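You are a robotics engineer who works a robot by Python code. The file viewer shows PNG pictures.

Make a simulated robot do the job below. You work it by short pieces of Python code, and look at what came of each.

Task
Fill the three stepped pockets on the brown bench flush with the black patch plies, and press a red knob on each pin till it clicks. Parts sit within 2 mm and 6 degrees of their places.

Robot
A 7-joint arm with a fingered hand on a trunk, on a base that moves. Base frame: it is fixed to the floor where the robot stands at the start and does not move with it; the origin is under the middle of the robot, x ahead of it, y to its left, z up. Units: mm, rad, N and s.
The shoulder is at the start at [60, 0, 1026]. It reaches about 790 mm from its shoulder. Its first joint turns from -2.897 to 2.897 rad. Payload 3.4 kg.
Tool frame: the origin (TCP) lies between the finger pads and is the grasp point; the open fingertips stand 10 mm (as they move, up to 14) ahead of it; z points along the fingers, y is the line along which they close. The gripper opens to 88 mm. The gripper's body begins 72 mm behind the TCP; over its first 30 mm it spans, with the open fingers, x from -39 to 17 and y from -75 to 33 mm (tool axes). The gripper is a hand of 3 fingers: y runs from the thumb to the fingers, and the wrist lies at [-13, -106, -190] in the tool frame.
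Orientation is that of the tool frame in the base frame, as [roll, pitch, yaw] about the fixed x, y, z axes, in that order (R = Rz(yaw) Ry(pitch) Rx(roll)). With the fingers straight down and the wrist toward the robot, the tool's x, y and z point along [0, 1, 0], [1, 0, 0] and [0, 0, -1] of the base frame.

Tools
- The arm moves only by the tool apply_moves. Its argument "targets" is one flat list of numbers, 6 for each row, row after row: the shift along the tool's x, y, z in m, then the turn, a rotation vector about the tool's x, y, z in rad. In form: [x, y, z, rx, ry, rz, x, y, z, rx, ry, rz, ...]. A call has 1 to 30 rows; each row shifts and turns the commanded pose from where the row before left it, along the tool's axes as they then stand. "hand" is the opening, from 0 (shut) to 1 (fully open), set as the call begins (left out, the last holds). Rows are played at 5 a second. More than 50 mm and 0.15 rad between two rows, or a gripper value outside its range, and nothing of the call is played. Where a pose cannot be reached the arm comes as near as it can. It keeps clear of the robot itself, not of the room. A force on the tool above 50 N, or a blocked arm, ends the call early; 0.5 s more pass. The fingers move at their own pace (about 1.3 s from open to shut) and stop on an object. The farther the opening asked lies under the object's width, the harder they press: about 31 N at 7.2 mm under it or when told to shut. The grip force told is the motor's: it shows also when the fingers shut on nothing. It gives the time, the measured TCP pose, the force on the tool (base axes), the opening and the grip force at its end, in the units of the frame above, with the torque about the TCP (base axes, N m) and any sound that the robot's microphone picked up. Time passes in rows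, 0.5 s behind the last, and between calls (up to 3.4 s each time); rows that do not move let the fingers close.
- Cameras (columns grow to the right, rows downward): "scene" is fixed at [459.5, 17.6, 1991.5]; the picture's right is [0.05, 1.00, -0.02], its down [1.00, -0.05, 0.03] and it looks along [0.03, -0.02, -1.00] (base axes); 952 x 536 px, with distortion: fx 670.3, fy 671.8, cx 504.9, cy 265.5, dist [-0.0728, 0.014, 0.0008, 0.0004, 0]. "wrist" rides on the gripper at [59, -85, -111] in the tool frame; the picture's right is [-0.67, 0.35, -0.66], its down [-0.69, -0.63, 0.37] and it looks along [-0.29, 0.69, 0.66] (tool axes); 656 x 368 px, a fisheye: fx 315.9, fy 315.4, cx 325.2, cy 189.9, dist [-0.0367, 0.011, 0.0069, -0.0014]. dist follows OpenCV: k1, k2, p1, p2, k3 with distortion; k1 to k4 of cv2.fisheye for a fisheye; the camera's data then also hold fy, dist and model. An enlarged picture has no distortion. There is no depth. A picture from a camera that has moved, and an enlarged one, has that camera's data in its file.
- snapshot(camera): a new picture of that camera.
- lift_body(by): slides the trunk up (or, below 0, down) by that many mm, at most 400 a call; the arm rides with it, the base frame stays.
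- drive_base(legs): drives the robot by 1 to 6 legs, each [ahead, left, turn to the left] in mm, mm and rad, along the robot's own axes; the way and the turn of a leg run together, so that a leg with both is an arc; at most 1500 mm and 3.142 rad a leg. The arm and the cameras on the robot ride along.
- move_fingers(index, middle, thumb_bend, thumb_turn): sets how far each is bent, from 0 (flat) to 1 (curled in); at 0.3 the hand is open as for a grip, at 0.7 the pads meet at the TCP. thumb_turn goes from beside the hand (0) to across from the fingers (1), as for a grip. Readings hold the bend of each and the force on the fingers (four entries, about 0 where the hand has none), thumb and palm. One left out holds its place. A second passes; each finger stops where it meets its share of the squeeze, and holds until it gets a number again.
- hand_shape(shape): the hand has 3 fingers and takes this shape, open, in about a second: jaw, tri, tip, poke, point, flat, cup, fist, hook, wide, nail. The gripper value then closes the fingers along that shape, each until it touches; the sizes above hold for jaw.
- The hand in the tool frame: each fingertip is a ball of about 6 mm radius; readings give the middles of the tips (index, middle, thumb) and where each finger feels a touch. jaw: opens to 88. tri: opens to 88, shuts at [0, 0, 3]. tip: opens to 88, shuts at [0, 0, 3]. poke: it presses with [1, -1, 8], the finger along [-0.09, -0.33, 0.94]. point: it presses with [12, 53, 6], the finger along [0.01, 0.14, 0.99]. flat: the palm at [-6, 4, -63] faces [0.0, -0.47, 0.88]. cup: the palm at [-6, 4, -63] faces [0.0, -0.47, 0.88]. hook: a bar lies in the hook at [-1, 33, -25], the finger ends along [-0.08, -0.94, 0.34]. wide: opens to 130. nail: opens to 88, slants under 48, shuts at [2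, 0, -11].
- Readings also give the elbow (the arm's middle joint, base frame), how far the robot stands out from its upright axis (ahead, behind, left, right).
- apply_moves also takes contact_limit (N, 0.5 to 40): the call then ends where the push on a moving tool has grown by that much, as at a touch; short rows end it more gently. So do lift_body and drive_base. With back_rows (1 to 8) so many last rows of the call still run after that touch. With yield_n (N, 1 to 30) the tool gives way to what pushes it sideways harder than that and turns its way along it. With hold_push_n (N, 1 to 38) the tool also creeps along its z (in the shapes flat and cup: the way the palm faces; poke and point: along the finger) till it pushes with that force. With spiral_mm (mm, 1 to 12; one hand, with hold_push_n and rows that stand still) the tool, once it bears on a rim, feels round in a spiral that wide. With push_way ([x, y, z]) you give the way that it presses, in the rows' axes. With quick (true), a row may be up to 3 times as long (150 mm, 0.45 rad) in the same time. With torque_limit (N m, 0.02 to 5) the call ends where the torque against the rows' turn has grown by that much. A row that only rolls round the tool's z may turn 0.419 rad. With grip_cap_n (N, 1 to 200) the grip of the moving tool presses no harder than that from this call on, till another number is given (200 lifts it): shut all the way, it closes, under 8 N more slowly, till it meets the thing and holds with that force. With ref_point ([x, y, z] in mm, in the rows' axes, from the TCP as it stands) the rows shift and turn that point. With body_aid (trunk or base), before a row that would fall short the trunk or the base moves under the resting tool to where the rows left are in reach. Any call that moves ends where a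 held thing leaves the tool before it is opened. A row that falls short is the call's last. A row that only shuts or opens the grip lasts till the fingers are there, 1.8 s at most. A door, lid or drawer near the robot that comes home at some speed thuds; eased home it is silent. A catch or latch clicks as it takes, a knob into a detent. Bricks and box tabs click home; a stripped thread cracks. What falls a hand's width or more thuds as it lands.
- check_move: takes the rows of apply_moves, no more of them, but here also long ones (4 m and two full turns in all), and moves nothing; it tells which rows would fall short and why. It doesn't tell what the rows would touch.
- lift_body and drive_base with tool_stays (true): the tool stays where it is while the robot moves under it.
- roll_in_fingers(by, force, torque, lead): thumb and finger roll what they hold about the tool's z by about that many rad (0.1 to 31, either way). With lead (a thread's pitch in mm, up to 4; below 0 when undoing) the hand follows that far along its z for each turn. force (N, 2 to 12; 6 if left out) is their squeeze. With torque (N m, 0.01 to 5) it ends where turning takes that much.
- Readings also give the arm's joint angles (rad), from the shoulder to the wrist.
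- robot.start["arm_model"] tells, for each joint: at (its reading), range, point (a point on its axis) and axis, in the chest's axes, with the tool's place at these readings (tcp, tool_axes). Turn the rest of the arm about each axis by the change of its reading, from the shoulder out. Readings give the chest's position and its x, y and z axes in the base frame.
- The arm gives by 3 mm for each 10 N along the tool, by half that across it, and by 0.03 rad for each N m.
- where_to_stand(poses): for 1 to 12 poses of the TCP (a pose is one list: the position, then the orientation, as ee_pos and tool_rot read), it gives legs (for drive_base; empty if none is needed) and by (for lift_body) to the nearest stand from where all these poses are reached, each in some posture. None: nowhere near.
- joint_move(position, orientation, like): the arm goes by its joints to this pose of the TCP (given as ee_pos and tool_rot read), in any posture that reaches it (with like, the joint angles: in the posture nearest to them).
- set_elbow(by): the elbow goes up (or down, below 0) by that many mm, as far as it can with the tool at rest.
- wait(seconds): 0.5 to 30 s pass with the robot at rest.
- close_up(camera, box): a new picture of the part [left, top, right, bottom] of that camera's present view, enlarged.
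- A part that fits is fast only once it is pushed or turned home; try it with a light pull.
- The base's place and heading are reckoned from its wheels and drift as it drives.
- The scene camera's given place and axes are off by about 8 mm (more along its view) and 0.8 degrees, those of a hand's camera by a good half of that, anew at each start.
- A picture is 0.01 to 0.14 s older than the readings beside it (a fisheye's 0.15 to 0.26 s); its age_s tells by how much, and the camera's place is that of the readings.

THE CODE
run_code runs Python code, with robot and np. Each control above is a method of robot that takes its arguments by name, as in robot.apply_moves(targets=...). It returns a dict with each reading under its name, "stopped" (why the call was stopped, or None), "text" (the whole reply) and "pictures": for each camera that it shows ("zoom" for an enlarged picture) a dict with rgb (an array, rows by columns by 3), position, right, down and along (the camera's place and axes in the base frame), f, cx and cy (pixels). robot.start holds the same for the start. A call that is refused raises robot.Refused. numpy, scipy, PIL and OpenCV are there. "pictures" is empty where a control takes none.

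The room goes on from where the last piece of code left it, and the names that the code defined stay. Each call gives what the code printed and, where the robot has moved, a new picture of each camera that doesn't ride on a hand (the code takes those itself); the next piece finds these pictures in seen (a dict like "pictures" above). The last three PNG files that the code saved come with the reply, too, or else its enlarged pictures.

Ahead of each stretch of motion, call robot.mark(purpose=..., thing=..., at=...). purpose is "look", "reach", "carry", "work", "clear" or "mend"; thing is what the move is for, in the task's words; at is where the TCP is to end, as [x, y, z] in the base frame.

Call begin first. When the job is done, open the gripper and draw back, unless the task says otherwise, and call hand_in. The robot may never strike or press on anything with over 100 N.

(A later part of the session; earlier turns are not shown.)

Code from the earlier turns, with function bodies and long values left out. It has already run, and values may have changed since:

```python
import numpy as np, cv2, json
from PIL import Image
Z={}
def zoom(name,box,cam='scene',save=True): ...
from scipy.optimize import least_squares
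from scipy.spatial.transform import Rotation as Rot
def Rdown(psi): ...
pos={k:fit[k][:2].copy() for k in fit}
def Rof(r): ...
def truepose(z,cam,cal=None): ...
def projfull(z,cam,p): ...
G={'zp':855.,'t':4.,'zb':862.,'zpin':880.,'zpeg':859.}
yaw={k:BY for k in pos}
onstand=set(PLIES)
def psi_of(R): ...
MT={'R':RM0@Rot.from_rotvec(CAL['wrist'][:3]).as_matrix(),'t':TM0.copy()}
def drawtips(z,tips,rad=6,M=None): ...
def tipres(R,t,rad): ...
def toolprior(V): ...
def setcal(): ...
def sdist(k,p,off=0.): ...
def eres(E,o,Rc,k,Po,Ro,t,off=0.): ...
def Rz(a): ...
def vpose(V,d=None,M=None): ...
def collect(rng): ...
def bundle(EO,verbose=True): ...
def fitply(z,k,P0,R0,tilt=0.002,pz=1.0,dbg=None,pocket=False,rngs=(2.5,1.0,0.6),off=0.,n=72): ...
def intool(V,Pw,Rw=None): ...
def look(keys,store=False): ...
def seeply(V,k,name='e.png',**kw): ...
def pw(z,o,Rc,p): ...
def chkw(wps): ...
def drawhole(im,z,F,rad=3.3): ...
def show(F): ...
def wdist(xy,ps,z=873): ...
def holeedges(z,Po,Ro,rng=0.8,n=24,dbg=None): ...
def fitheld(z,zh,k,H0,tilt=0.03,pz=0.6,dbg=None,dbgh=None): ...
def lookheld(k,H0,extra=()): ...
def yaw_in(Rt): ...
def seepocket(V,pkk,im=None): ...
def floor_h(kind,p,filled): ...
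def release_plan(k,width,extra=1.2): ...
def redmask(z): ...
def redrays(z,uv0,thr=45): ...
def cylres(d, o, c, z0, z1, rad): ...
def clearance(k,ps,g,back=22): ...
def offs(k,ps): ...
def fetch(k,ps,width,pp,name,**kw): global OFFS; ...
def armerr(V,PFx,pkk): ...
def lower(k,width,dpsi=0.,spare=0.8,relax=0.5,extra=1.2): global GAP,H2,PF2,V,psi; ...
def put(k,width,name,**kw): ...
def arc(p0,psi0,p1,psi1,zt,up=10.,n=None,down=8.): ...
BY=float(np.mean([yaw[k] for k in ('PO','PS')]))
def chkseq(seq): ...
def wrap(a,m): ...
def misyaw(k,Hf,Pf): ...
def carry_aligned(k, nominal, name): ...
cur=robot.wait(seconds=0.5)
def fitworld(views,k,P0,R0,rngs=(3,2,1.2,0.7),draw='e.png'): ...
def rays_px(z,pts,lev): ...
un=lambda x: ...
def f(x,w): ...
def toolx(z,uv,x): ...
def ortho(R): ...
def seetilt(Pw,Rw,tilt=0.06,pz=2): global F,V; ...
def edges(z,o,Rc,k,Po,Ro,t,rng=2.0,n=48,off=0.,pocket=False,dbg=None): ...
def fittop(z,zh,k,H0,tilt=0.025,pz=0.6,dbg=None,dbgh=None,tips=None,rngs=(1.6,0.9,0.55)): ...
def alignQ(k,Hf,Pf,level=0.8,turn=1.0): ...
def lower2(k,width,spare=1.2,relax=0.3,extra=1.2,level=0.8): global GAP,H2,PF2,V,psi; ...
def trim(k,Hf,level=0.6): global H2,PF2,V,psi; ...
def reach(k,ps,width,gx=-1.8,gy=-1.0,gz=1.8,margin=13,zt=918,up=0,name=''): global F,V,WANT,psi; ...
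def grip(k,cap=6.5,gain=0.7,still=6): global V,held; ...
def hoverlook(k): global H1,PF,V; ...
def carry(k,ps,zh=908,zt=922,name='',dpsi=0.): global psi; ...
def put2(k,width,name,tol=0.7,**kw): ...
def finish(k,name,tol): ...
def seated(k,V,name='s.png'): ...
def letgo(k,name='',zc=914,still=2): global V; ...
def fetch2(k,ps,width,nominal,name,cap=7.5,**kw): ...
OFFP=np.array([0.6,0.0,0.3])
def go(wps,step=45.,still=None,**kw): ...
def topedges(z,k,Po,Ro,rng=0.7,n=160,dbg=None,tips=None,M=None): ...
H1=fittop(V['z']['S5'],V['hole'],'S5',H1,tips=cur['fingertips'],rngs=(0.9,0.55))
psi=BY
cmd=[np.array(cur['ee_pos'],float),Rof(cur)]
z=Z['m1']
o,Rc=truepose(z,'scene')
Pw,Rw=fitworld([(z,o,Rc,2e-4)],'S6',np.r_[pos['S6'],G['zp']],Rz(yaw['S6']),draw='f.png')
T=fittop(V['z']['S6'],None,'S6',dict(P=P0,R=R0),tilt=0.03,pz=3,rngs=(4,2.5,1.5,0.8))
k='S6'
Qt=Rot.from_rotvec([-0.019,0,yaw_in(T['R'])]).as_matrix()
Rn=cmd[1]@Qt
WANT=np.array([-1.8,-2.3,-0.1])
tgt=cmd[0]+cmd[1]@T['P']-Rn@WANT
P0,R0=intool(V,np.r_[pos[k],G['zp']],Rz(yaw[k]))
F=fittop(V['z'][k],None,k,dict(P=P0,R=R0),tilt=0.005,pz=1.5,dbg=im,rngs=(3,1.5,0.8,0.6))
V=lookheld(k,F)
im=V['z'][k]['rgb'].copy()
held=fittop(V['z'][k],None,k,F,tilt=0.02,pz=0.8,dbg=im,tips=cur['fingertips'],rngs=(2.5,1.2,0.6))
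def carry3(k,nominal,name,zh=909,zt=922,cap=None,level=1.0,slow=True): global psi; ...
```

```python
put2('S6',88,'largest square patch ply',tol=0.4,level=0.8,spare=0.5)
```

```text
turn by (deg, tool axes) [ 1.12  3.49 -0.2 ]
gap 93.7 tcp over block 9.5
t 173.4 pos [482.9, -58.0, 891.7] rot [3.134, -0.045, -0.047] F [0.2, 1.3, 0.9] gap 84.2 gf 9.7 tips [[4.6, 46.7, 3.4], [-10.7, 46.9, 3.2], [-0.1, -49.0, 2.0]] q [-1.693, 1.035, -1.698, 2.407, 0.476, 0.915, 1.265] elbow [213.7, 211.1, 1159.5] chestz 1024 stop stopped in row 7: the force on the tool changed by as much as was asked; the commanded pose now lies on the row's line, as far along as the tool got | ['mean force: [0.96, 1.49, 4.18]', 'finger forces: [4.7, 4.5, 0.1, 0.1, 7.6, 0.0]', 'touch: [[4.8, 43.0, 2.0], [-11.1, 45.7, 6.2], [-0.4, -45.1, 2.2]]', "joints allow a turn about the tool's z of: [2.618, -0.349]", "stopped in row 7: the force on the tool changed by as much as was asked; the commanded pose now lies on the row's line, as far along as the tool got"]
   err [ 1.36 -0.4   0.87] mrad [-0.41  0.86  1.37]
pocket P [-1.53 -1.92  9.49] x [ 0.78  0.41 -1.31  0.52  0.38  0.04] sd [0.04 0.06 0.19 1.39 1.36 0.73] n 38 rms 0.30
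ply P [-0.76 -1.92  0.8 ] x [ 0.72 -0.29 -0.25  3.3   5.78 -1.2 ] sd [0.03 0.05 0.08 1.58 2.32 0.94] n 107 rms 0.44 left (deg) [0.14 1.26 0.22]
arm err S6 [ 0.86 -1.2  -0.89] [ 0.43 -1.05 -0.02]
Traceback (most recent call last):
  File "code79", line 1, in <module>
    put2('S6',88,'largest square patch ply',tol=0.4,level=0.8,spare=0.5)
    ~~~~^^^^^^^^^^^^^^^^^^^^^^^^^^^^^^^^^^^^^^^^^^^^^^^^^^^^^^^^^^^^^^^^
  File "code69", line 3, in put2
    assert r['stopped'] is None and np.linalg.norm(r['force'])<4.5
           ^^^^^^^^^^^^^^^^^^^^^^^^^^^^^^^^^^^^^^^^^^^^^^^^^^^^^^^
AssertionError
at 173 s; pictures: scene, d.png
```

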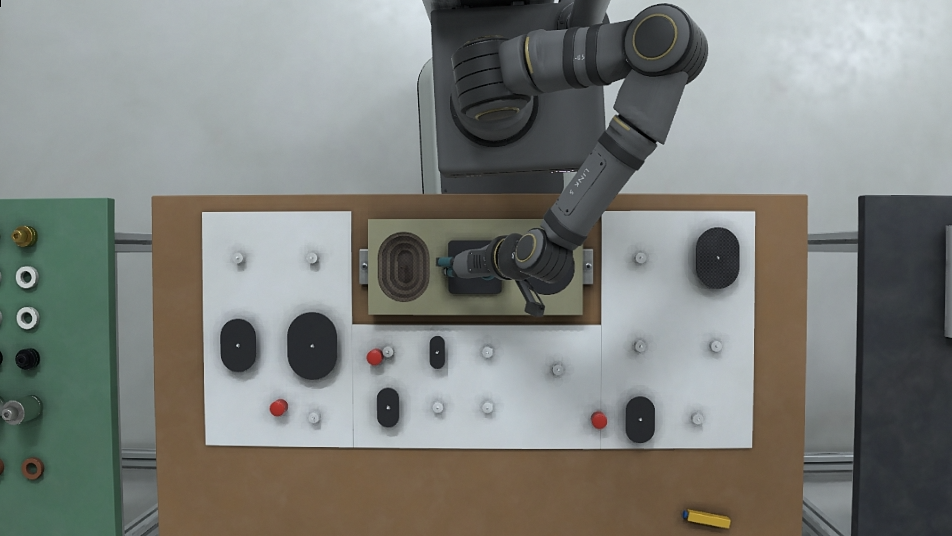

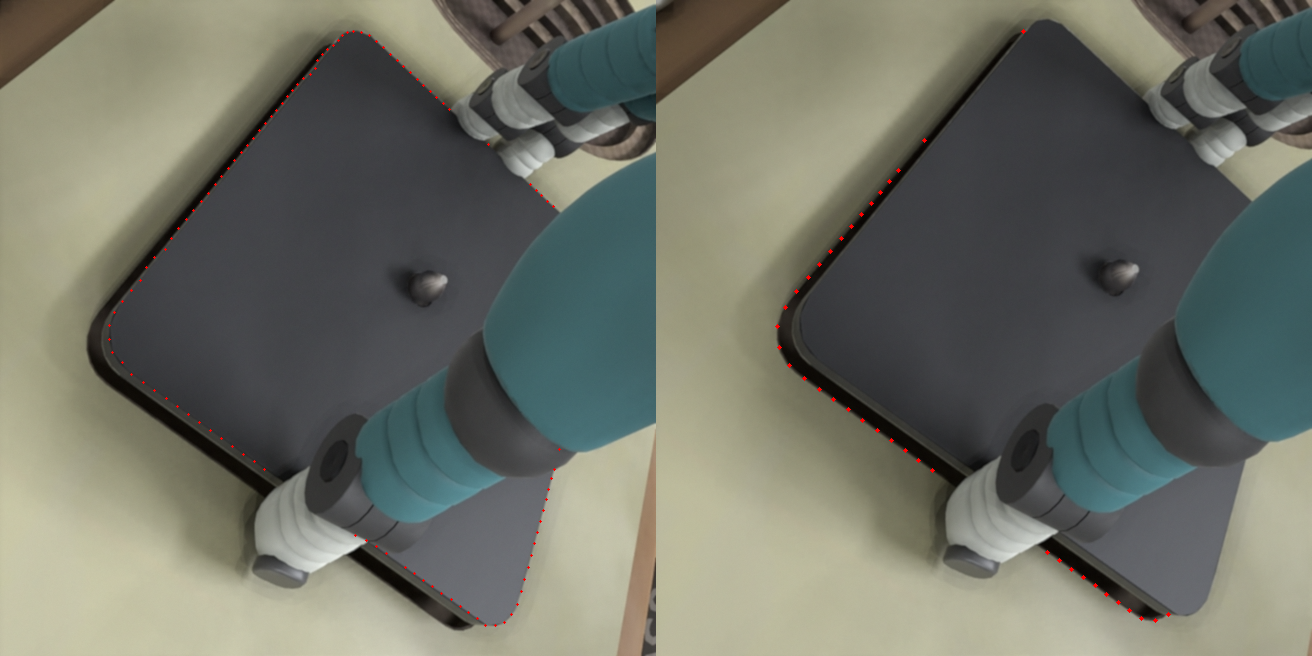

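```python
cmd[0]=cmd[0]+[0,0,0.4]
letgo('S6','largest square patch ply')
```

```text
t 174.7 pos [481.6, -59.4, 892.6] rot [3.139, -0.047, -0.047] F [-0.3, -0.3, 0.3] gap 89.5 gf 0.1 tips [[4.6, 49.5, 2.1], [-9.1, 53.5, 2.1], [1.4, -52.8, -0.3]] q [-1.695, 1.033, -1.7, 2.41, 0.478, 0.913, 1.264] elbow [210.5, 209.2, 1163.8] chestz 1024 stop None | ['mean force: [0.22, 0.19, 0.61]', 'finger forces: [0.0, 0.1, 0.1, 0.1, 0.1, 0.0]', "joints allow a turn about the tool's z of: [2.618, -0.349]"]
   err [ 0.06 -1.8   1.37] mrad [ 4.49 -1.38  1.6 ]
t 176.1 pos [481.5, -58.5, 915.5] rot [-3.136, -0.006, -0.046] F [-0.8, 0.2, 0.3] gap 91.4 gf 0.1 tips [[4.6, 49.5, 2.1], [-9.1, 53.5, 2.1], [-0.3, -52.9, 0.1]] q [-1.686, 1.014, -1.772, 2.353, 0.417, 1.007, 1.222] elbow [214.0, 206.4, 1168.3] chestz 1024 stop None | ['mean force: [-0.19, -0.49, -0.1]', 'finger forces: [0.0, 0.0, 0.0, 0.1, 0.0, 0.0]', "joints allow a turn about the tool's z of: [2.443, -0.349]"]
   err [-0.04 -0.9   1.5 ] mrad [ 5.3  -6.26  2.4 ]
rim P [-1.25 -1.97 33.74] x [ 0.22  0.77 -0.69 -0.08  0.51 -0.53] sd [0.02 0.04 0.09 1.15 1.26 0.61] n 85 rms 0.12
ply against its place, if flush: shift [ 0.92 -0.85  0.  ] turn 0.01 n 88 rms 0.14
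at 176 s; pictures: scene, s.png
```

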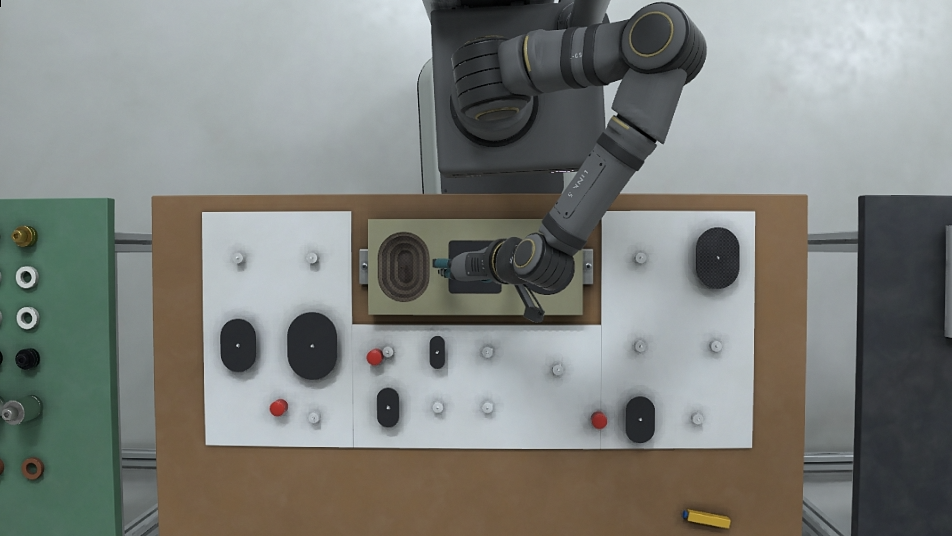

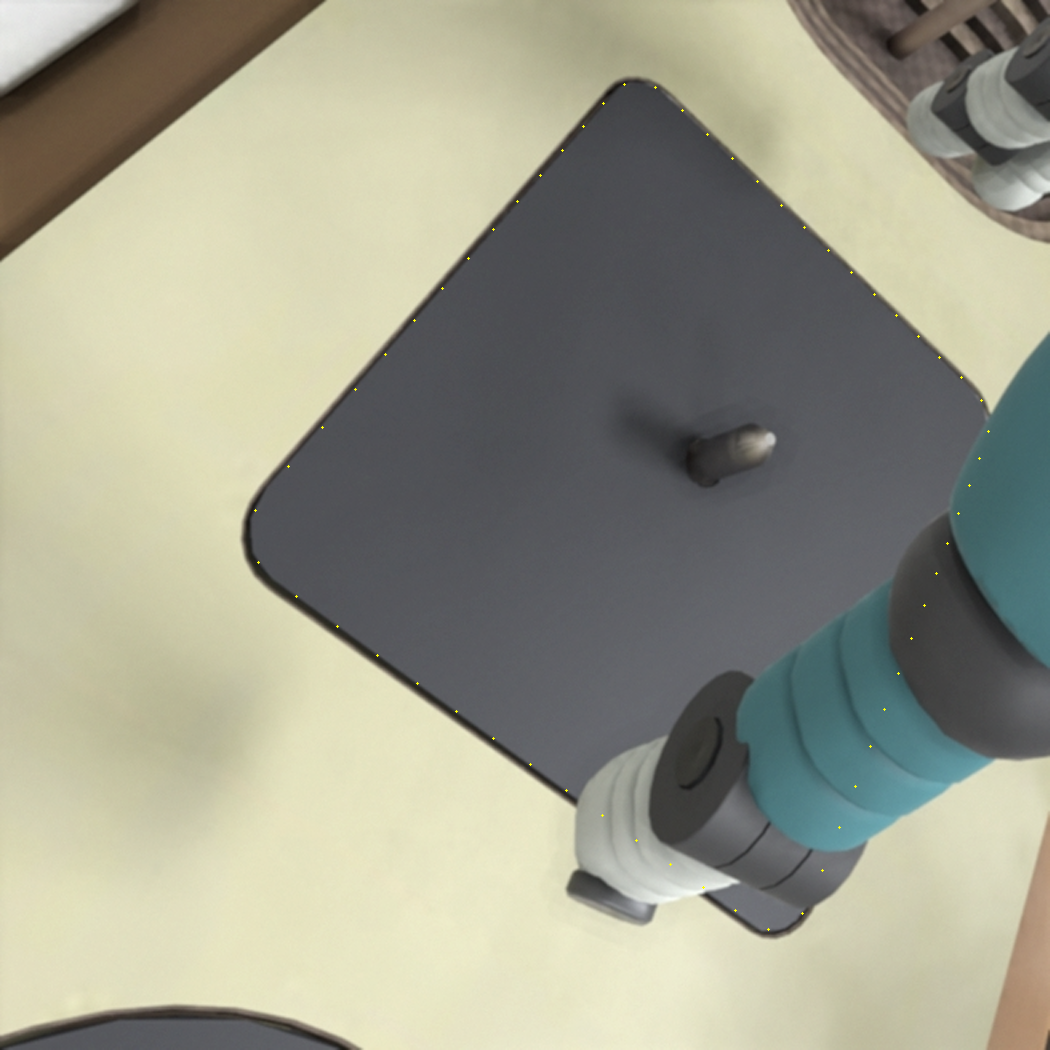

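```python
def reach(k,ps,width,gx=-1.8,gy=-1.8,gz=1.6,margin=13,zt=918,up=0,name='',tip=0.):
    global psi,WANT,V,F
    WANT=np.array([gx,gy,gz]);Tl=Rot.from_rotvec([tip,0,0]).as_matrix()
    tgt=np.r_[pos[k],G['zp']]-Rdown(ps)@Tl@WANT-(offs(k,ps)*[1,1,0.5]+[-0.4,0,0.3])
    w=arc(cmd[0],psi,tgt+[0,0,10],ps,zt,up=up,down=10)
    wps=[(*x[:3],Rdown(x[3])@Rot.from_rotvec([tip*(i+1)/len(w),0,0]).as_matrix(),49.5) for i,x in enumerate(w)]+[(*tgt,Rdown(ps)@Tl,6)]
    c=chkw(wps)
    if not c.startswith('every row'): print(c);raise RuntimeError('reach')
    robot.mark(purpose='reach',thing=name,at=[float(x) for x in tgt])
    r=go(wps,hand=min(1,(width+margin)/(130 if cur['shape']=='wide' else 88)),still=4);psi=ps
    if r['stopped']: raise RuntimeError(r['stopped'])
    V=look([k],True);P0,R0=intool(V,np.r_[pos[k],G['zp']],Rz(yaw[k]));Fa=fitply(V['z'][k],k,P0,R0) or dict(P=P0,R=R0)
    im=V['z'][k]['rgb'].copy();Fb=fittop(V['z'][k],None,k,Fa,tilt=0.002,pz=1.0,dbg=im,rngs=(1.5,0.9,0.6));print('sil',Fa['P'],'top',show(Fb));Image.fromarray(im).save('e.png')
    zf=0.4*P0[2]+0.3*(Fa['P'][2]+Fb['P'][2])
    F=dict(Fb);F['P']=MT['t']+(Fb['P']-MT['t'])*(zf-MT['t'][2])/(Fb['P'][2]-MT['t'][2])
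    print('pose z %.1f fused'%P0[2],F['P'],'to correct',F['P']-WANT,'yaw %.2f'%np.degrees(wrap(yaw_in(F['R']),np.pi/2)))
def grip(k,cap=7.5,gain=0.7,still=6):
    global held,V
    e=F['P']-WANT;e=np.where(np.abs(e)>np.array([1.6,1.5,0.9]),e,0)
    d=vpose(V)[3]@e*gain
    if np.any(e): go([(*(cmd[0]+d),cmd[1])],still=0,quiet=True)
    go([],still=still,hand=0.0,grip_cap_n=cap)
    H0=dict(P=F['P']-e*gain,R=F['R'])
    V=lookheld(k,H0);im=V['z'][k]['rgb'].copy()
    h=fitply(V['z'][k],k,H0['P'],H0['R'],tilt=0.02,pz=1.0,rngs=(3.0,1.2,0.6),n=120) or H0
    held=fittop(V['z'][k],None,k,h,tilt=0.02,pz=0.7,dbg=im,tips=cur['fingertips'],rngs=(1.5,0.9,0.6));print('held',show(held))
    Image.fromarray(im).save('g.png')
def fetch3(k,ps,width,nominal,name,cap=7.5,cap2=None,**kw):
    reach(k,ps,width,name=name,**kw)
    assert np.abs(F['P']-WANT).max()<3.5 and F['n']>25
    grip(k,cap=cap)
    assert cur['gripper_force']>5 and width-13<cur['finger_gap']<width+3
    carry3(k,nominal,name,cap=cap2)
fetch3('O1',BY,26,BY,'smallest oval patch ply')
```

```text
t 178.6 pos [624.4, -132.0, 874.1] rot [-3.138, -0.002, -0.049] F [-0.7, 0.0, -0.5] gap 38.1 gf 0.1 tips [[5.0, 25.2, 4.0], [-9.8, 25.4, 2.2], [0.2, -26.2, 2.2]] q [-0.915, 1.061, -1.333, 1.787, 0.48, 0.918, 1.183] elbow [371.2, 147.2, 1146.1] chestz 1024 stop None | ['mean force: [0.16, -0.04, 0.16]', 'finger forces: [0.0, 0.0, 0.1, 0.1, 0.0, 0.0]', "joints allow a turn about the tool's z of: [1.92, -1.047]"]
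   err [ 0.92 -0.86  1.08] mrad [ 3.49 -2.18  2.46]
sil [-2.43 -2.74  1.14] top P [-2.09 -3.28  0.47] x [ 0.34 -0.54 -0.67  0.02 -0.6   1.08] sd [0.07 0.15 0.21 1.91 1.91 2.44] n 108 rms 0.15
pose z 2.3 fused [-2.59 -2.63  1.4 ] to correct [-0.79 -0.83 -0.2 ] yaw 0.19
t 180.6 pos [624.4, -132.0, 874.1] rot [-3.138, -0.002, -0.049] F [0.5, 0.0, 0.0] gap 21.0 gf 7.7 tips [[5.5, 13.1, 2.9], [-9.8, 13.7, 2.8], [-0.3, -21.2, 1.8]] q [-0.915, 1.061, -1.333, 1.787, 0.48, 0.918, 1.183] elbow [371.2, 147.2, 1146.1] chestz 1024 stop None | ['mean force: [-0.11, -0.01, 0.01]', 'finger forces: [5.4, 2.0, 0.0, 0.0, 7.5, 0.0]', 'touch: [[4.8, 9.8, 3.0], [-8.9, 10.0, 2.4], [0.1, -16.6, 1.6]]', "joints allow a turn about the tool's z of: [1.92, -1.047]"]
   err [ 0.92 -0.86  1.08] mrad [ 3.49 -2.18  2.46]
held P [-2.22 -3.78  0.72] x [ 0.31 -0.49 -0.58  0.32  3.59 -2.26] sd [0.14 0.23 0.33 5.87 5.63 6.36] n 65 rms 0.33
in hand [-1.05  1.72 -0.31]
t 183.3 pos [476.9, -182.5, 911.2] rot [-3.138, -0.002, -0.049] F [0.1, 0.1, 0.6] gap 21.2 gf 7.4 tips [[5.5, 13.1, 2.9], [-9.8, 13.7, 2.8], [0.0, -20.4, 1.4]] q [-1.278, 0.84, -1.747, 2.368, 0.368, 0.696, 0.939] elbow [291.3, 163.0, 1201.0] chestz 1024 stop None | ['mean force: [0.07, -0.15, -0.8]', 'finger forces: [5.3, 2.0, 0.1, 0.1, 7.4, 0.0]', 'touch: [[5.8, 9.3, 3.1], [-9.0, 9.9, 2.9], [-0.5, -15.6, 2.3]]', "joints allow a turn about the tool's z of: [2.793, -0.524]"]
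   err [ 0.77 -1.85  2.2 ] mrad [ 3.49 -2.17 -2.97]
ply P [-1.93 -4.31 -0.14] x [ 0.31 -0.57 -0.56 -3.49 -8.08  0.47] sd [0.12 0.16 0.24 5.24 6.14 6.89] n 62 rms 0.30 nh 24
pocket P [-2.49 -5.59 28.62] x [ 0.56 -0.13 -1.61 -0.52  0.18  0.73] sd [0.02 0.03 0.06 0.93 1.02 1.7 ] n 93 rms 0.25
pin - hole (base) [ -0.45   1.4  -28.76] turn needed [-1.69  1.87 -0.61]
at 183 s; pictures: scene, g.png, e.png
```

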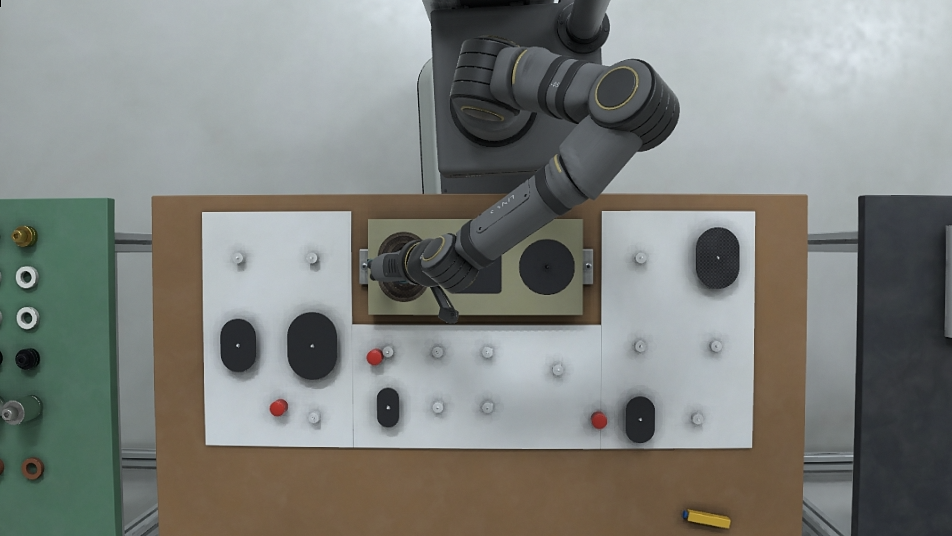

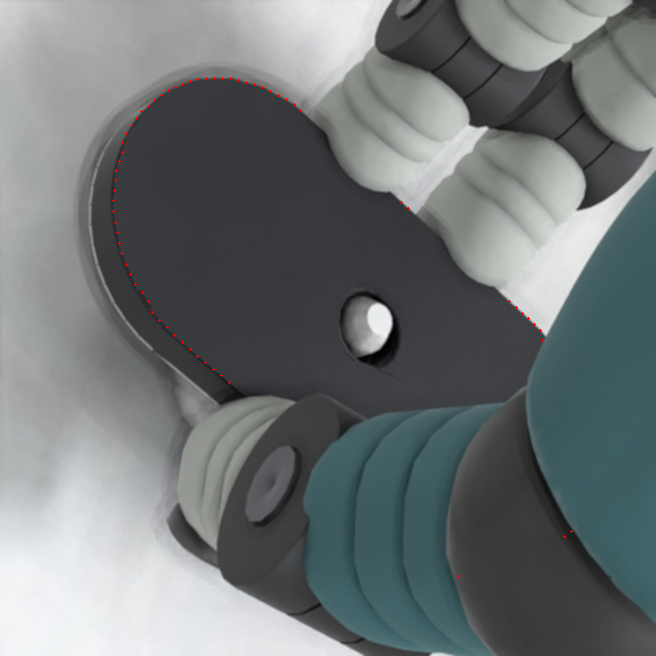

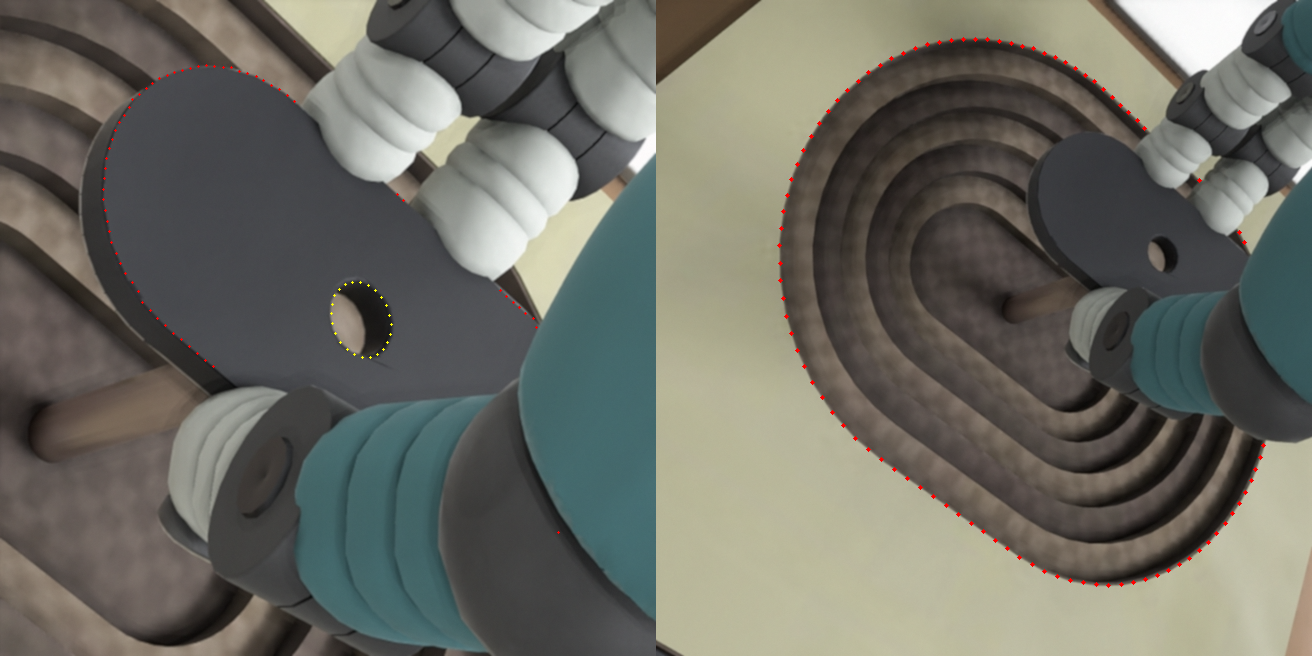

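```python
def alongray(Hf,z): 
    Hf=dict(Hf);Hf['P']=MT['t']+(Hf['P']-MT['t'])*(z-MT['t'][2])/(Hf['P'][2]-MT['t'][2]);return Hf
H1=alongray(H1,0.5)
OFFP=np.array([0.6,-0.5,0.3])
put2('O1',26,'smallest oval patch ply',tol=1.1,level=0.4,spare=1.2)
```

```text
turn by (deg, tool axes) [-1.69  1.87 -0.61]
gap 36.1 tcp over block -0.7
t 185.5 pos [476.2, -180.2, 883.0] rot [3.133, -0.012, -0.032] F [0.5, -1.0, 0.2] gap 21.2 gf 7.4 tips [[5.5, 13.1, 2.9], [-9.8, 13.7, 2.8], [0.5, -20.5, 2.2]] q [-1.244, 0.846, -1.641, 2.417, 0.414, 0.586, 0.963] elbow [299.9, 159.7, 1197.9] chestz 1024 stop None | ['mean force: [0.8, -0.37, 0.03]', 'finger forces: [6.3, 2.0, 0.0, 0.0, 7.8, 0.0]', 'touch: [[5.4, 10.0, 2.8], [-9.9, 9.7, 2.9], [-0.1, -16.9, 2.2]]', "joints allow a turn about the tool's z of: [2.793, -0.349]"]
   err [ 0.04 -0.94  1.61] mrad [3.29 0.86 3.28]
pocket P [-1.94 -3.75 -0.08] x [ 0.43  0.17 -1.47  0.48  0.23 -1.17] sd [0.02 0.03 0.05 0.8  0.87 1.7 ] n 90 rms 0.31
ply P [-2.09 -3.98  0.62] x [  0.19  -0.11   0.12 -21.97 -19.51 -11.94] sd [0.11 0.21 0.31 5.16 5.95 6.97] n 62 rms 0.19 left (deg) [ 0.34  0.04 -0.23]
arm err O1 [ 0.72 -1.93  0.85] [ 0.34 -1.32 -0.16]
t 186.9 pos [475.9, -180.0, 883.1] rot [3.133, -0.012, -0.032] F [-0.5, -0.6, 0.2] gap 35.9 gf 0.1 tips [[4.6, 23.7, 3.3], [-9.6, 23.5, 3.0], [0.4, -25.4, 3.3]] q [-1.244, 0.846, -1.641, 2.417, 0.414, 0.588, 0.963] elbow [299.9, 159.7, 1197.9] chestz 1024 stop None | ['mean force: [0.37, -0.24, -0.11]', 'finger forces: [0.0, 0.1, 0.1, 0.0, 0.0, 0.0]', "joints allow a turn about the tool's z of: [2.793, -0.349]"]
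   err [-0.26 -0.74  1.71] mrad [3.29 0.86 3.28]
t 188.2 pos [477.2, -181.4, 914.3] rot [-3.141, -0.005, -0.032] F [-0.5, -0.4, -0.1] gap 35.9 gf 0.1 tips [[4.6, 23.7, 3.3], [-9.6, 23.5, 3.0], [0.4, -25.4, 3.3]] q [-1.302, 0.84, -1.77, 2.375, 0.365, 0.696, 0.927] elbow [289.1, 161.6, 1202.1] chestz 1024 stop None | ['mean force: [-0.36, -0.06, 0.42]', 'finger forces: [0.0, 0.0, 0.0, 0.1, 0.1, 0.0]', "joints allow a turn about the tool's z of: [2.793, -0.524]"]
   err [ 1.04 -2.14  0.3 ] mrad [ 0.42 -5.02  3.24]
rim P [-2.86 -4.17 32.75] x [ 0.08  0.52 -0.8  -0.35  0.67 -0.98] sd [0.02 0.03 0.08 1.21 1.54 2.13] n 102 rms 0.25
ply against its place, if flush: shift [-0.05  0.47  0.  ] turn -0.26 n 110 rms 0.62
at 188 s; pictures: scene, d.png, s.png
```

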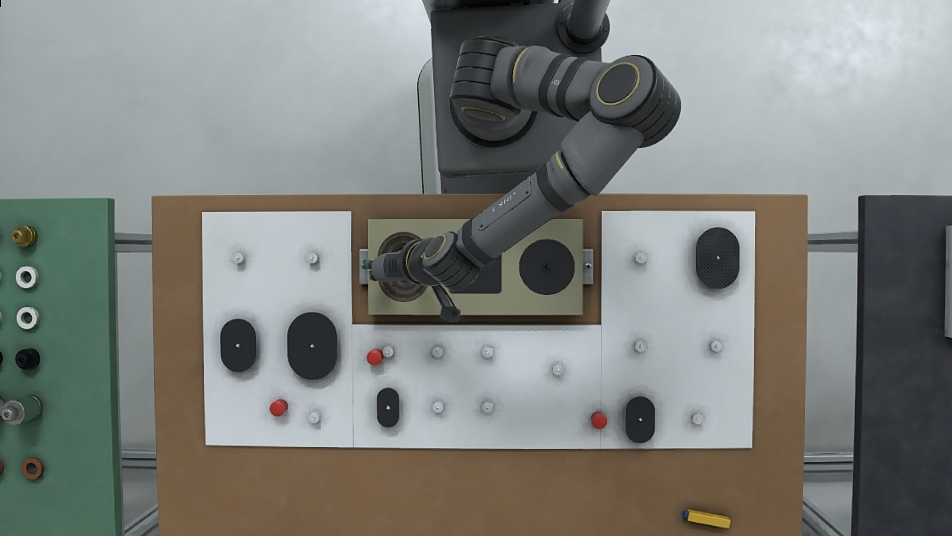

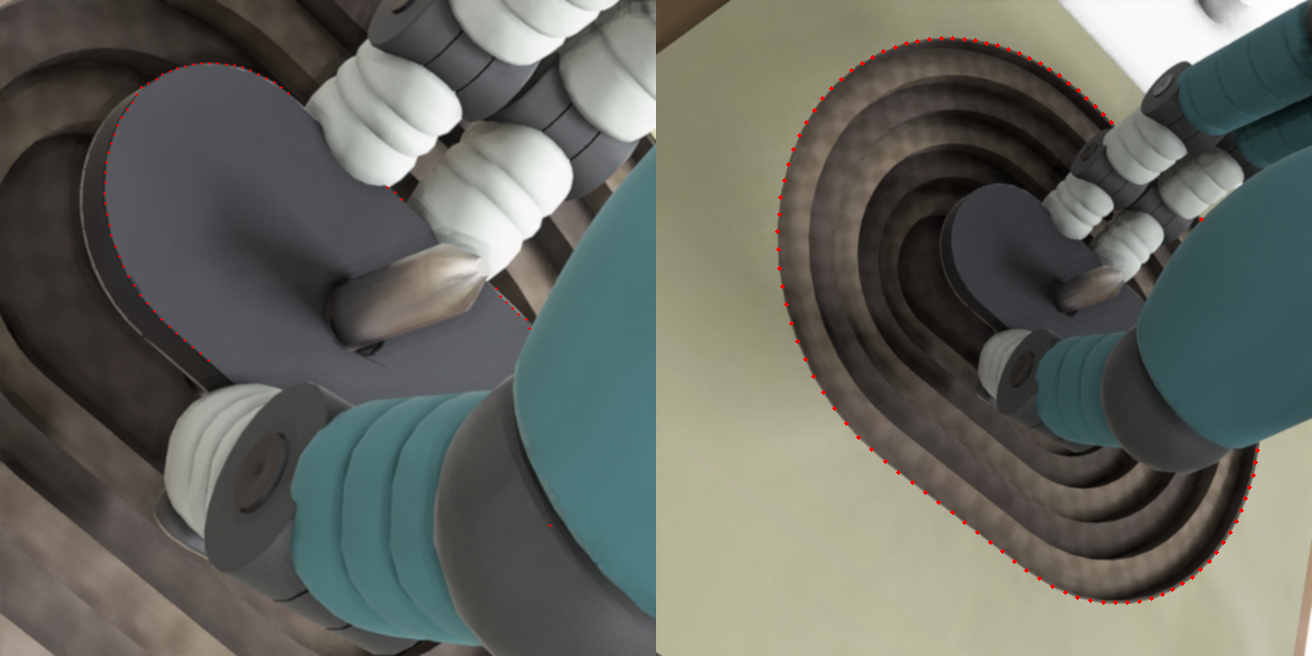

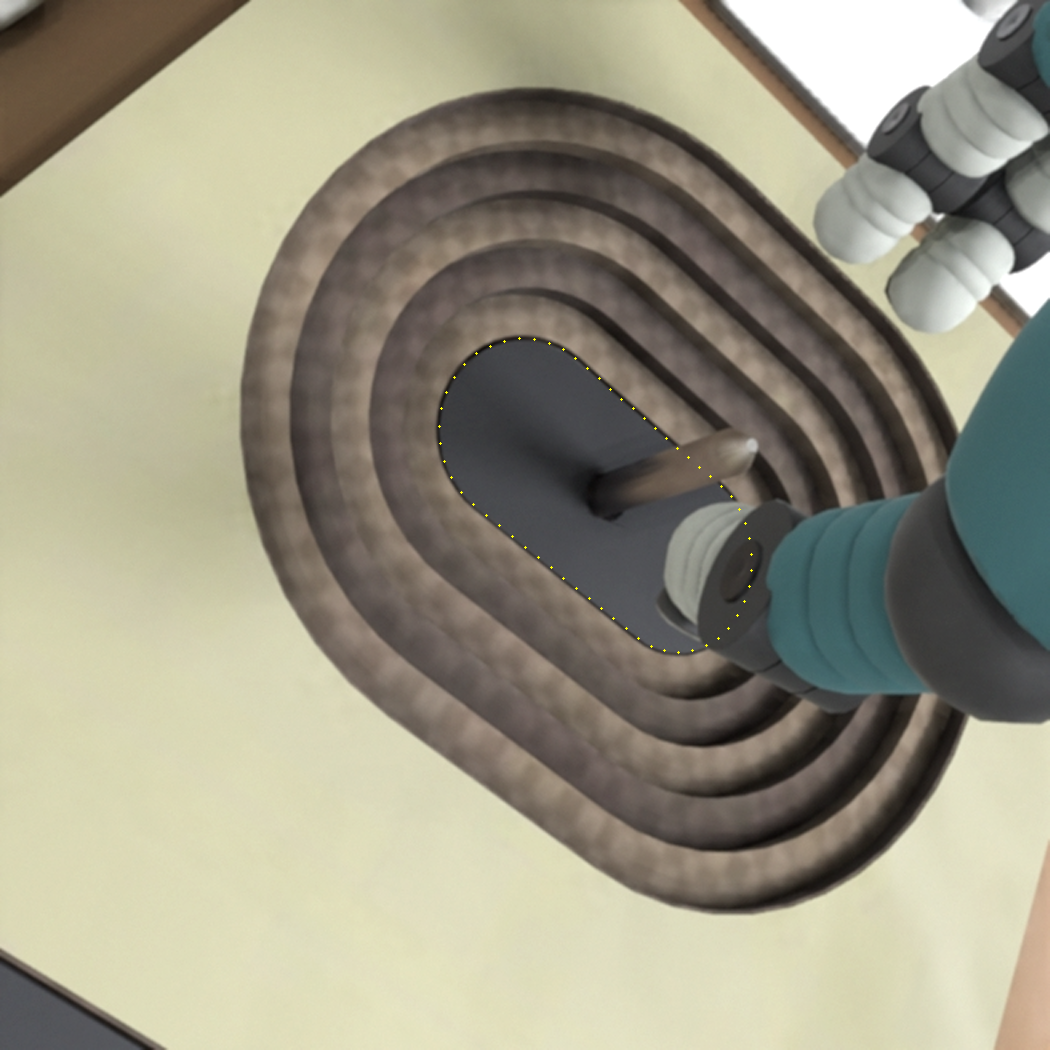

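```python
def survey(keys):
    for k in keys:
        w=seen['scene'] if 'scene' in seen else None
        u,v=projfull(robot.start['pictures']['scene'],'scene',np.r_[pos[k],G['zp']])[0]
        z=robot.close_up(camera='scene',box=[int(u)-79,int(v)-44,int(u)+79,int(v)+45])['pictures']['zoom'];o,Rc=truepose(z,'scene')
        if k[0]=='K':
            d=redrays(z,pw(z,o,Rc,np.r_[pos[k],868])[0])
            if d is None: print(k,'hidden');continue
            d=d@Rc.T;s=least_squares(lambda x:cylres(d,o,x,G['k0'],G['k1'],G['kr']),pos[k],loss='soft_l1',f_scale=0.2);print(k,s.x-pos[k],'rms %.2f'%np.std(s.fun))
        else:
            E=edges(z,o,Rc,k,np.r_[pos[k],G['zp']],Rz(yaw[k]),G['t'],2.0,n=80)
            if len(E)<20: print(k,'hidden or moved',len(E));continue
            s=least_squares(lambda x:eres(E,o,Rc,k,np.r_[pos[k]+x[:2],G['zp']],Rz(yaw[k]+x[2]/57.3),G['t'])*1130,[0,0,0],loss='soft_l1',f_scale=0.1);print(k,s.x,len(E))
survey(['O2','O3','O4','O5','O6','K1','K2','K3'])
fetch3('O2',BY,38,BY,'second oval patch ply',gz=1.8)
```

```text
O2 [0.07 0.07 0.01] 80
O3 [ 0.04  0.02 -0.06] 80
O4 [0.05 0.01 0.16] 73
O5 [ 0.1  -0.05 -0.36] 71
O6 [0.02 0.04 0.07] 76
K1 [-0.09 -0.07] rms 0.66
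K2 [0.01 0.02] rms 0.84
K3 [0.16 0.12] rms 1.02
t 192.0 pos [713.9, -222.3, 874.1] rot [-3.138, 0.0, -0.049] F [1.0, -0.2, -0.2] gap 50.3 gf 0.0 tips [[5.1, 30.5, 2.5], [-9.3, 32.0, 3.9], [-0.9, -32.1, 3.1]] q [-0.386, 1.192, -1.176, 1.182, 0.468, 1.052, 1.166] elbow [445.2, 50.7, 1110.8] chestz 1024 stop None | ['mean force: [-0.11, -0.14, -0.13]', 'finger forces: [0.1, 0.1, 0.0, 0.0, 0.0, 0.0]', "joints allow a turn about the tool's z of: [0.524, -2.793]"]
   err [ 0.03 -1.34  0.63] mrad [ 3.59 -0.18  2.45]
sil [-2.97 -2.26  2.5 ] top P [-2.69 -2.71  1.95] x [ 0.28 -0.46 -0.55  0.72 -0.5   0.48] sd [0.06 0.14 0.2  1.89 1.87 2.82] n 102 rms 0.22
pose z 3.0 fused [-3.   -2.32  2.52] to correct [-1.2  -0.52  0.72] yaw 0.11
t 194.3 pos [713.9, -222.3, 874.1] rot [-3.138, 0.0, -0.049] F [0.3, 1.2, 0.5] gap 34.4 gf 7.8 tips [[5.5, 20.6, 3.2], [-9.0, 21.8, 2.9], [0.4, -25.4, 1.8]] q [-0.386, 1.192, -1.176, 1.182, 0.468, 1.052, 1.166] elbow [445.2, 50.7, 1110.8] chestz 1024 stop None | ['mean force: [0.07, 0.23, -0.14]', 'finger forces: [4.8, 2.2, 0.0, 0.1, 7.3, 0.1]', 'touch: [[4.5, 17.9, 2.5], [-8.6, 17.5, 3.0], [0.0, -19.2, 1.2]]', "joints allow a turn about the tool's z of: [0.524, -2.793]"]
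   err [ 0.03 -1.34  0.63] mrad [ 3.59 -0.18  2.45]
held P [-1.59 -1.61  1.72] x [  0.14   0.05   0.16  -4.75 -11.26  14.5 ] sd [0.1  0.18 0.26 4.2  3.72 5.07] n 72 rms 0.33
in hand [ 0.17 -2.15  0.17]
t 197.4 pos [475.1, -178.1, 908.6] rot [-3.139, 0.0, -0.049] F [0.1, -0.1, 0.3] gap 34.6 gf 7.6 tips [[4.3, 22.6, 2.9], [-10.0, 22.2, 2.8], [0.4, -25.4, 1.8]] q [-1.295, 0.838, -1.742, 2.382, 0.36, 0.689, 0.962] elbow [291.9, 159.2, 1207.3] chestz 1025 stop None | ['mean force: [0.33, -0.09, -0.45]', 'finger forces: [4.9, 2.3, 0.1, 0.0, 7.1, 0.0]', 'touch: [[4.8, 17.4, 3.2], [-9.2, 19.0, 2.3], [0.1, -20.4, 1.3]]', "joints allow a turn about the tool's z of: [2.793, -0.524]"]
   err [-0.48 -0.14 -0.4 ] mrad [ 2.59 -0.13  5.41]
ply P [-1.29 -2.22  0.63] x [ 0.2  -0.44 -0.3  -7.44  1.54 -8.43] sd [0.09 0.13 0.2  4.51 4.34 6.68] n 70 rms 0.49 nh 24
pocket P [-0.5  -1.92 26.03] x [ 0.7   0.15 -1.82 -0.73 -0.08 -0.05] sd [0.02 0.03 0.06 0.92 1.06 1.77] n 92 rms 0.33
pin - hole (base) [  0.81  -0.28 -25.39] turn needed [-0.25 -2.   -0.28]
at 197 s; pictures: scene, g.png, e.png
```

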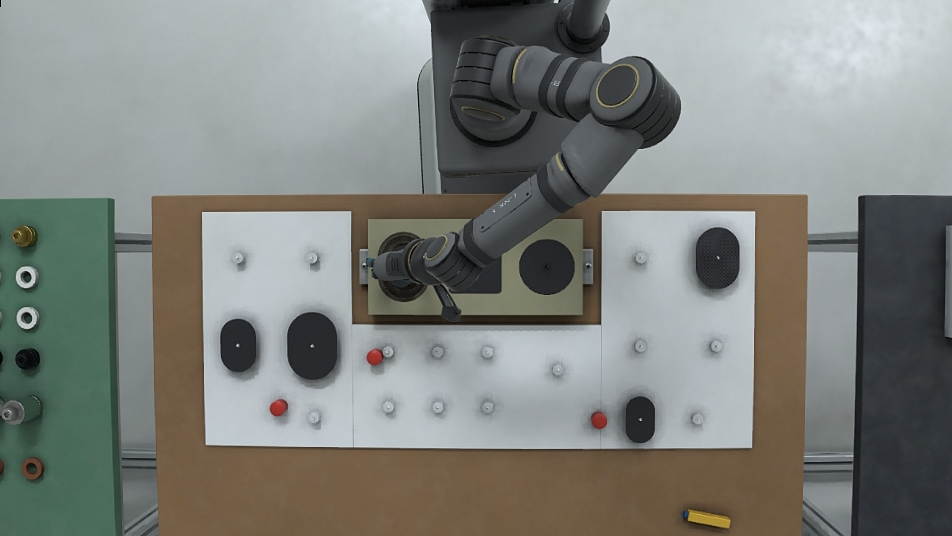

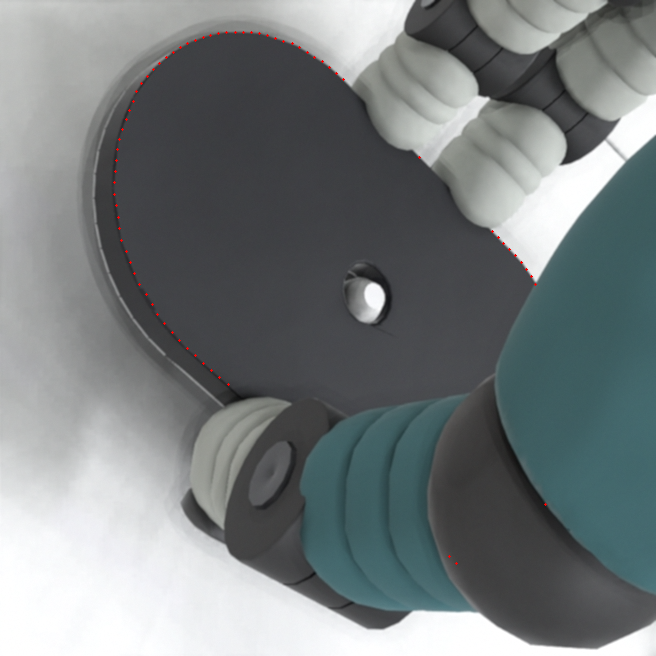

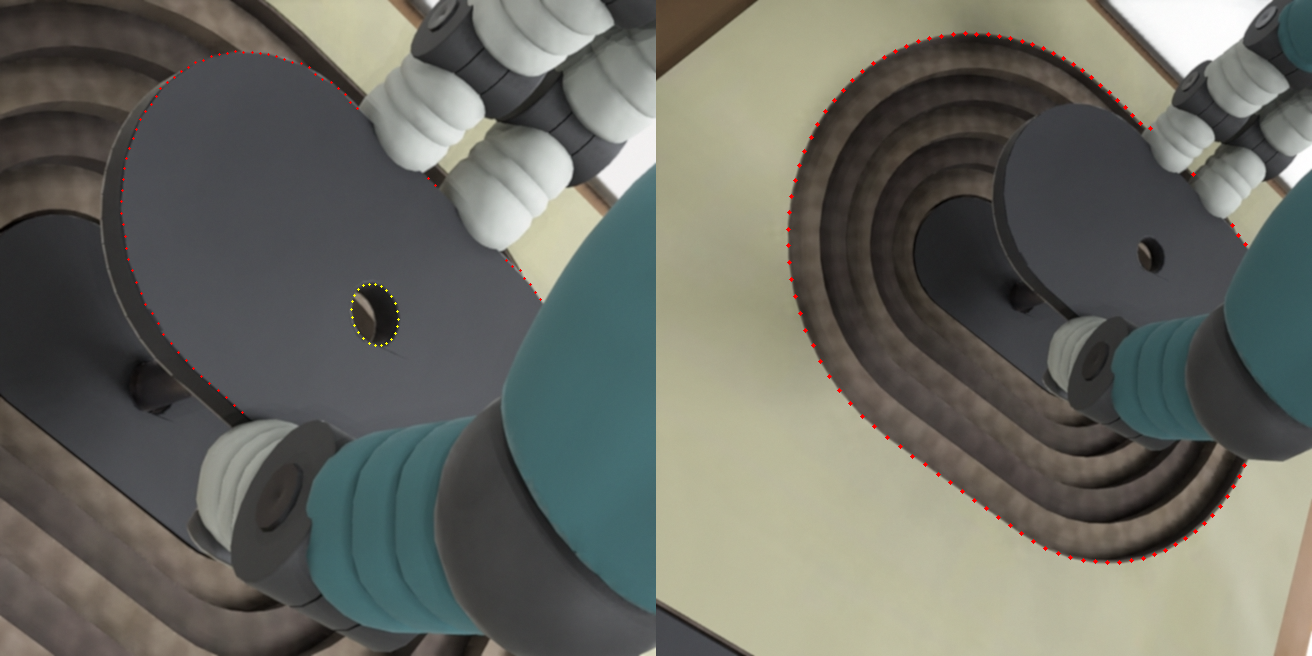

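```python
H1=alongray(H1,H1['P'][2]+0.4)
put2('O2',38,'second oval patch ply',tol=1.1,level=0.4,spare=1.2)
```

```text
turn by (deg, tool axes) [-0.25 -2.   -0.28]
gap 44.3 tcp over block 0.4
t 199.4 pos [477.1, -179.5, 883.1] rot [-3.14, 0.015, -0.05] F [-0.5, 0.0, 0.2] gap 34.6 gf 7.8 tips [[4.3, 22.6, 2.9], [-10.0, 22.2, 2.8], [0.4, -25.4, 1.8]] q [-1.223, 0.845, -1.623, 2.389, 0.389, 0.632, 0.986] elbow [304.9, 158.7, 1200.1] chestz 1025 stop None | ['mean force: [0.41, 0.0, -0.56]', 'finger forces: [4.7, 2.3, 0.0, 0.0, 7.0, 0.0]', 'touch: [[4.6, 17.7, 3.0], [-8.6, 18.5, 3.1], [0.3, -20.5, 1.4]]', "joints allow a turn about the tool's z of: [2.793, -0.524]"]
   err [ 0.84 -1.44  0.63] mrad [ 3.34  0.9  -0.56]
pocket P [-1.56 -1.91  0.77] x [ 0.43  0.63 -1.46  0.67  0.94 -1.95] sd [0.02 0.03 0.05 0.81 0.87 1.69] n 88 rms 0.29
ply P [-1.34 -2.15  0.83] x [  0.16  -0.21  -0.21  -9.15   2.37 -12.55] sd [0.08 0.16 0.23 3.69 3.66 5.57] n 72 rms 0.29 left (deg) [ 0.38 -1.   -0.94]
arm err O2 [-0.54 -0.81 -1.73] [-0.1  -0.7  -0.49]
t 200.9 pos [477.1, -179.5, 883.2] rot [-3.14, 0.015, -0.05] F [0.6, 0.2, 0.3] gap 43.6 gf 0.0 tips [[4.6, 27.2, 3.3], [-9.4, 27.6, 2.8], [0.7, -28.9, 3.1]] q [-1.223, 0.845, -1.623, 2.389, 0.389, 0.632, 0.986] elbow [304.9, 158.7, 1200.1] chestz 1025 stop None | ['mean force: [0.02, -0.04, 0.05]', 'finger forces: [0.0, 0.0, 0.0, 0.1, 0.1, 0.0]', "joints allow a turn about the tool's z of: [2.793, -0.524]"]
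   err [ 0.84 -1.44  0.73] mrad [ 3.34  0.9  -0.56]
t 203.0 pos [477.1, -179.0, 914.8] rot [-3.14, -0.002, -0.049] F [0.7, -0.3, -0.9] gap 44.2 gf 0.1 tips [[4.9, 27.6, 3.1], [-9.4, 27.6, 2.8], [0.7, -28.9, 3.1]] q [-1.306, 0.84, -1.761, 2.374, 0.354, 0.707, 0.958] elbow [287.2, 162.1, 1205.3] chestz 1025 stop None | ['mean force: [-0.36, -0.02, 0.22]', 'finger forces: [0.0, 0.1, 0.1, 0.0, 0.1, 0.0]', "joints allow a turn about the tool's z of: [2.793, -0.524]"]
   err [ 0.84 -0.94  0.8 ] mrad [ 1.49 -2.08  0.49]
rim P [-0.82 -1.41 32.08] x [ 1.78  0.77 -1.2  -0.29  0.42 -0.91] sd [0.02 0.04 0.08 1.18 1.54 2.14] n 103 rms 0.31
ply against its place, if flush: shift [ 0.32 -0.18  0.01] turn -1.16 n 116 rms 0.55
at 203 s; pictures: scene, d.png, s.png
```

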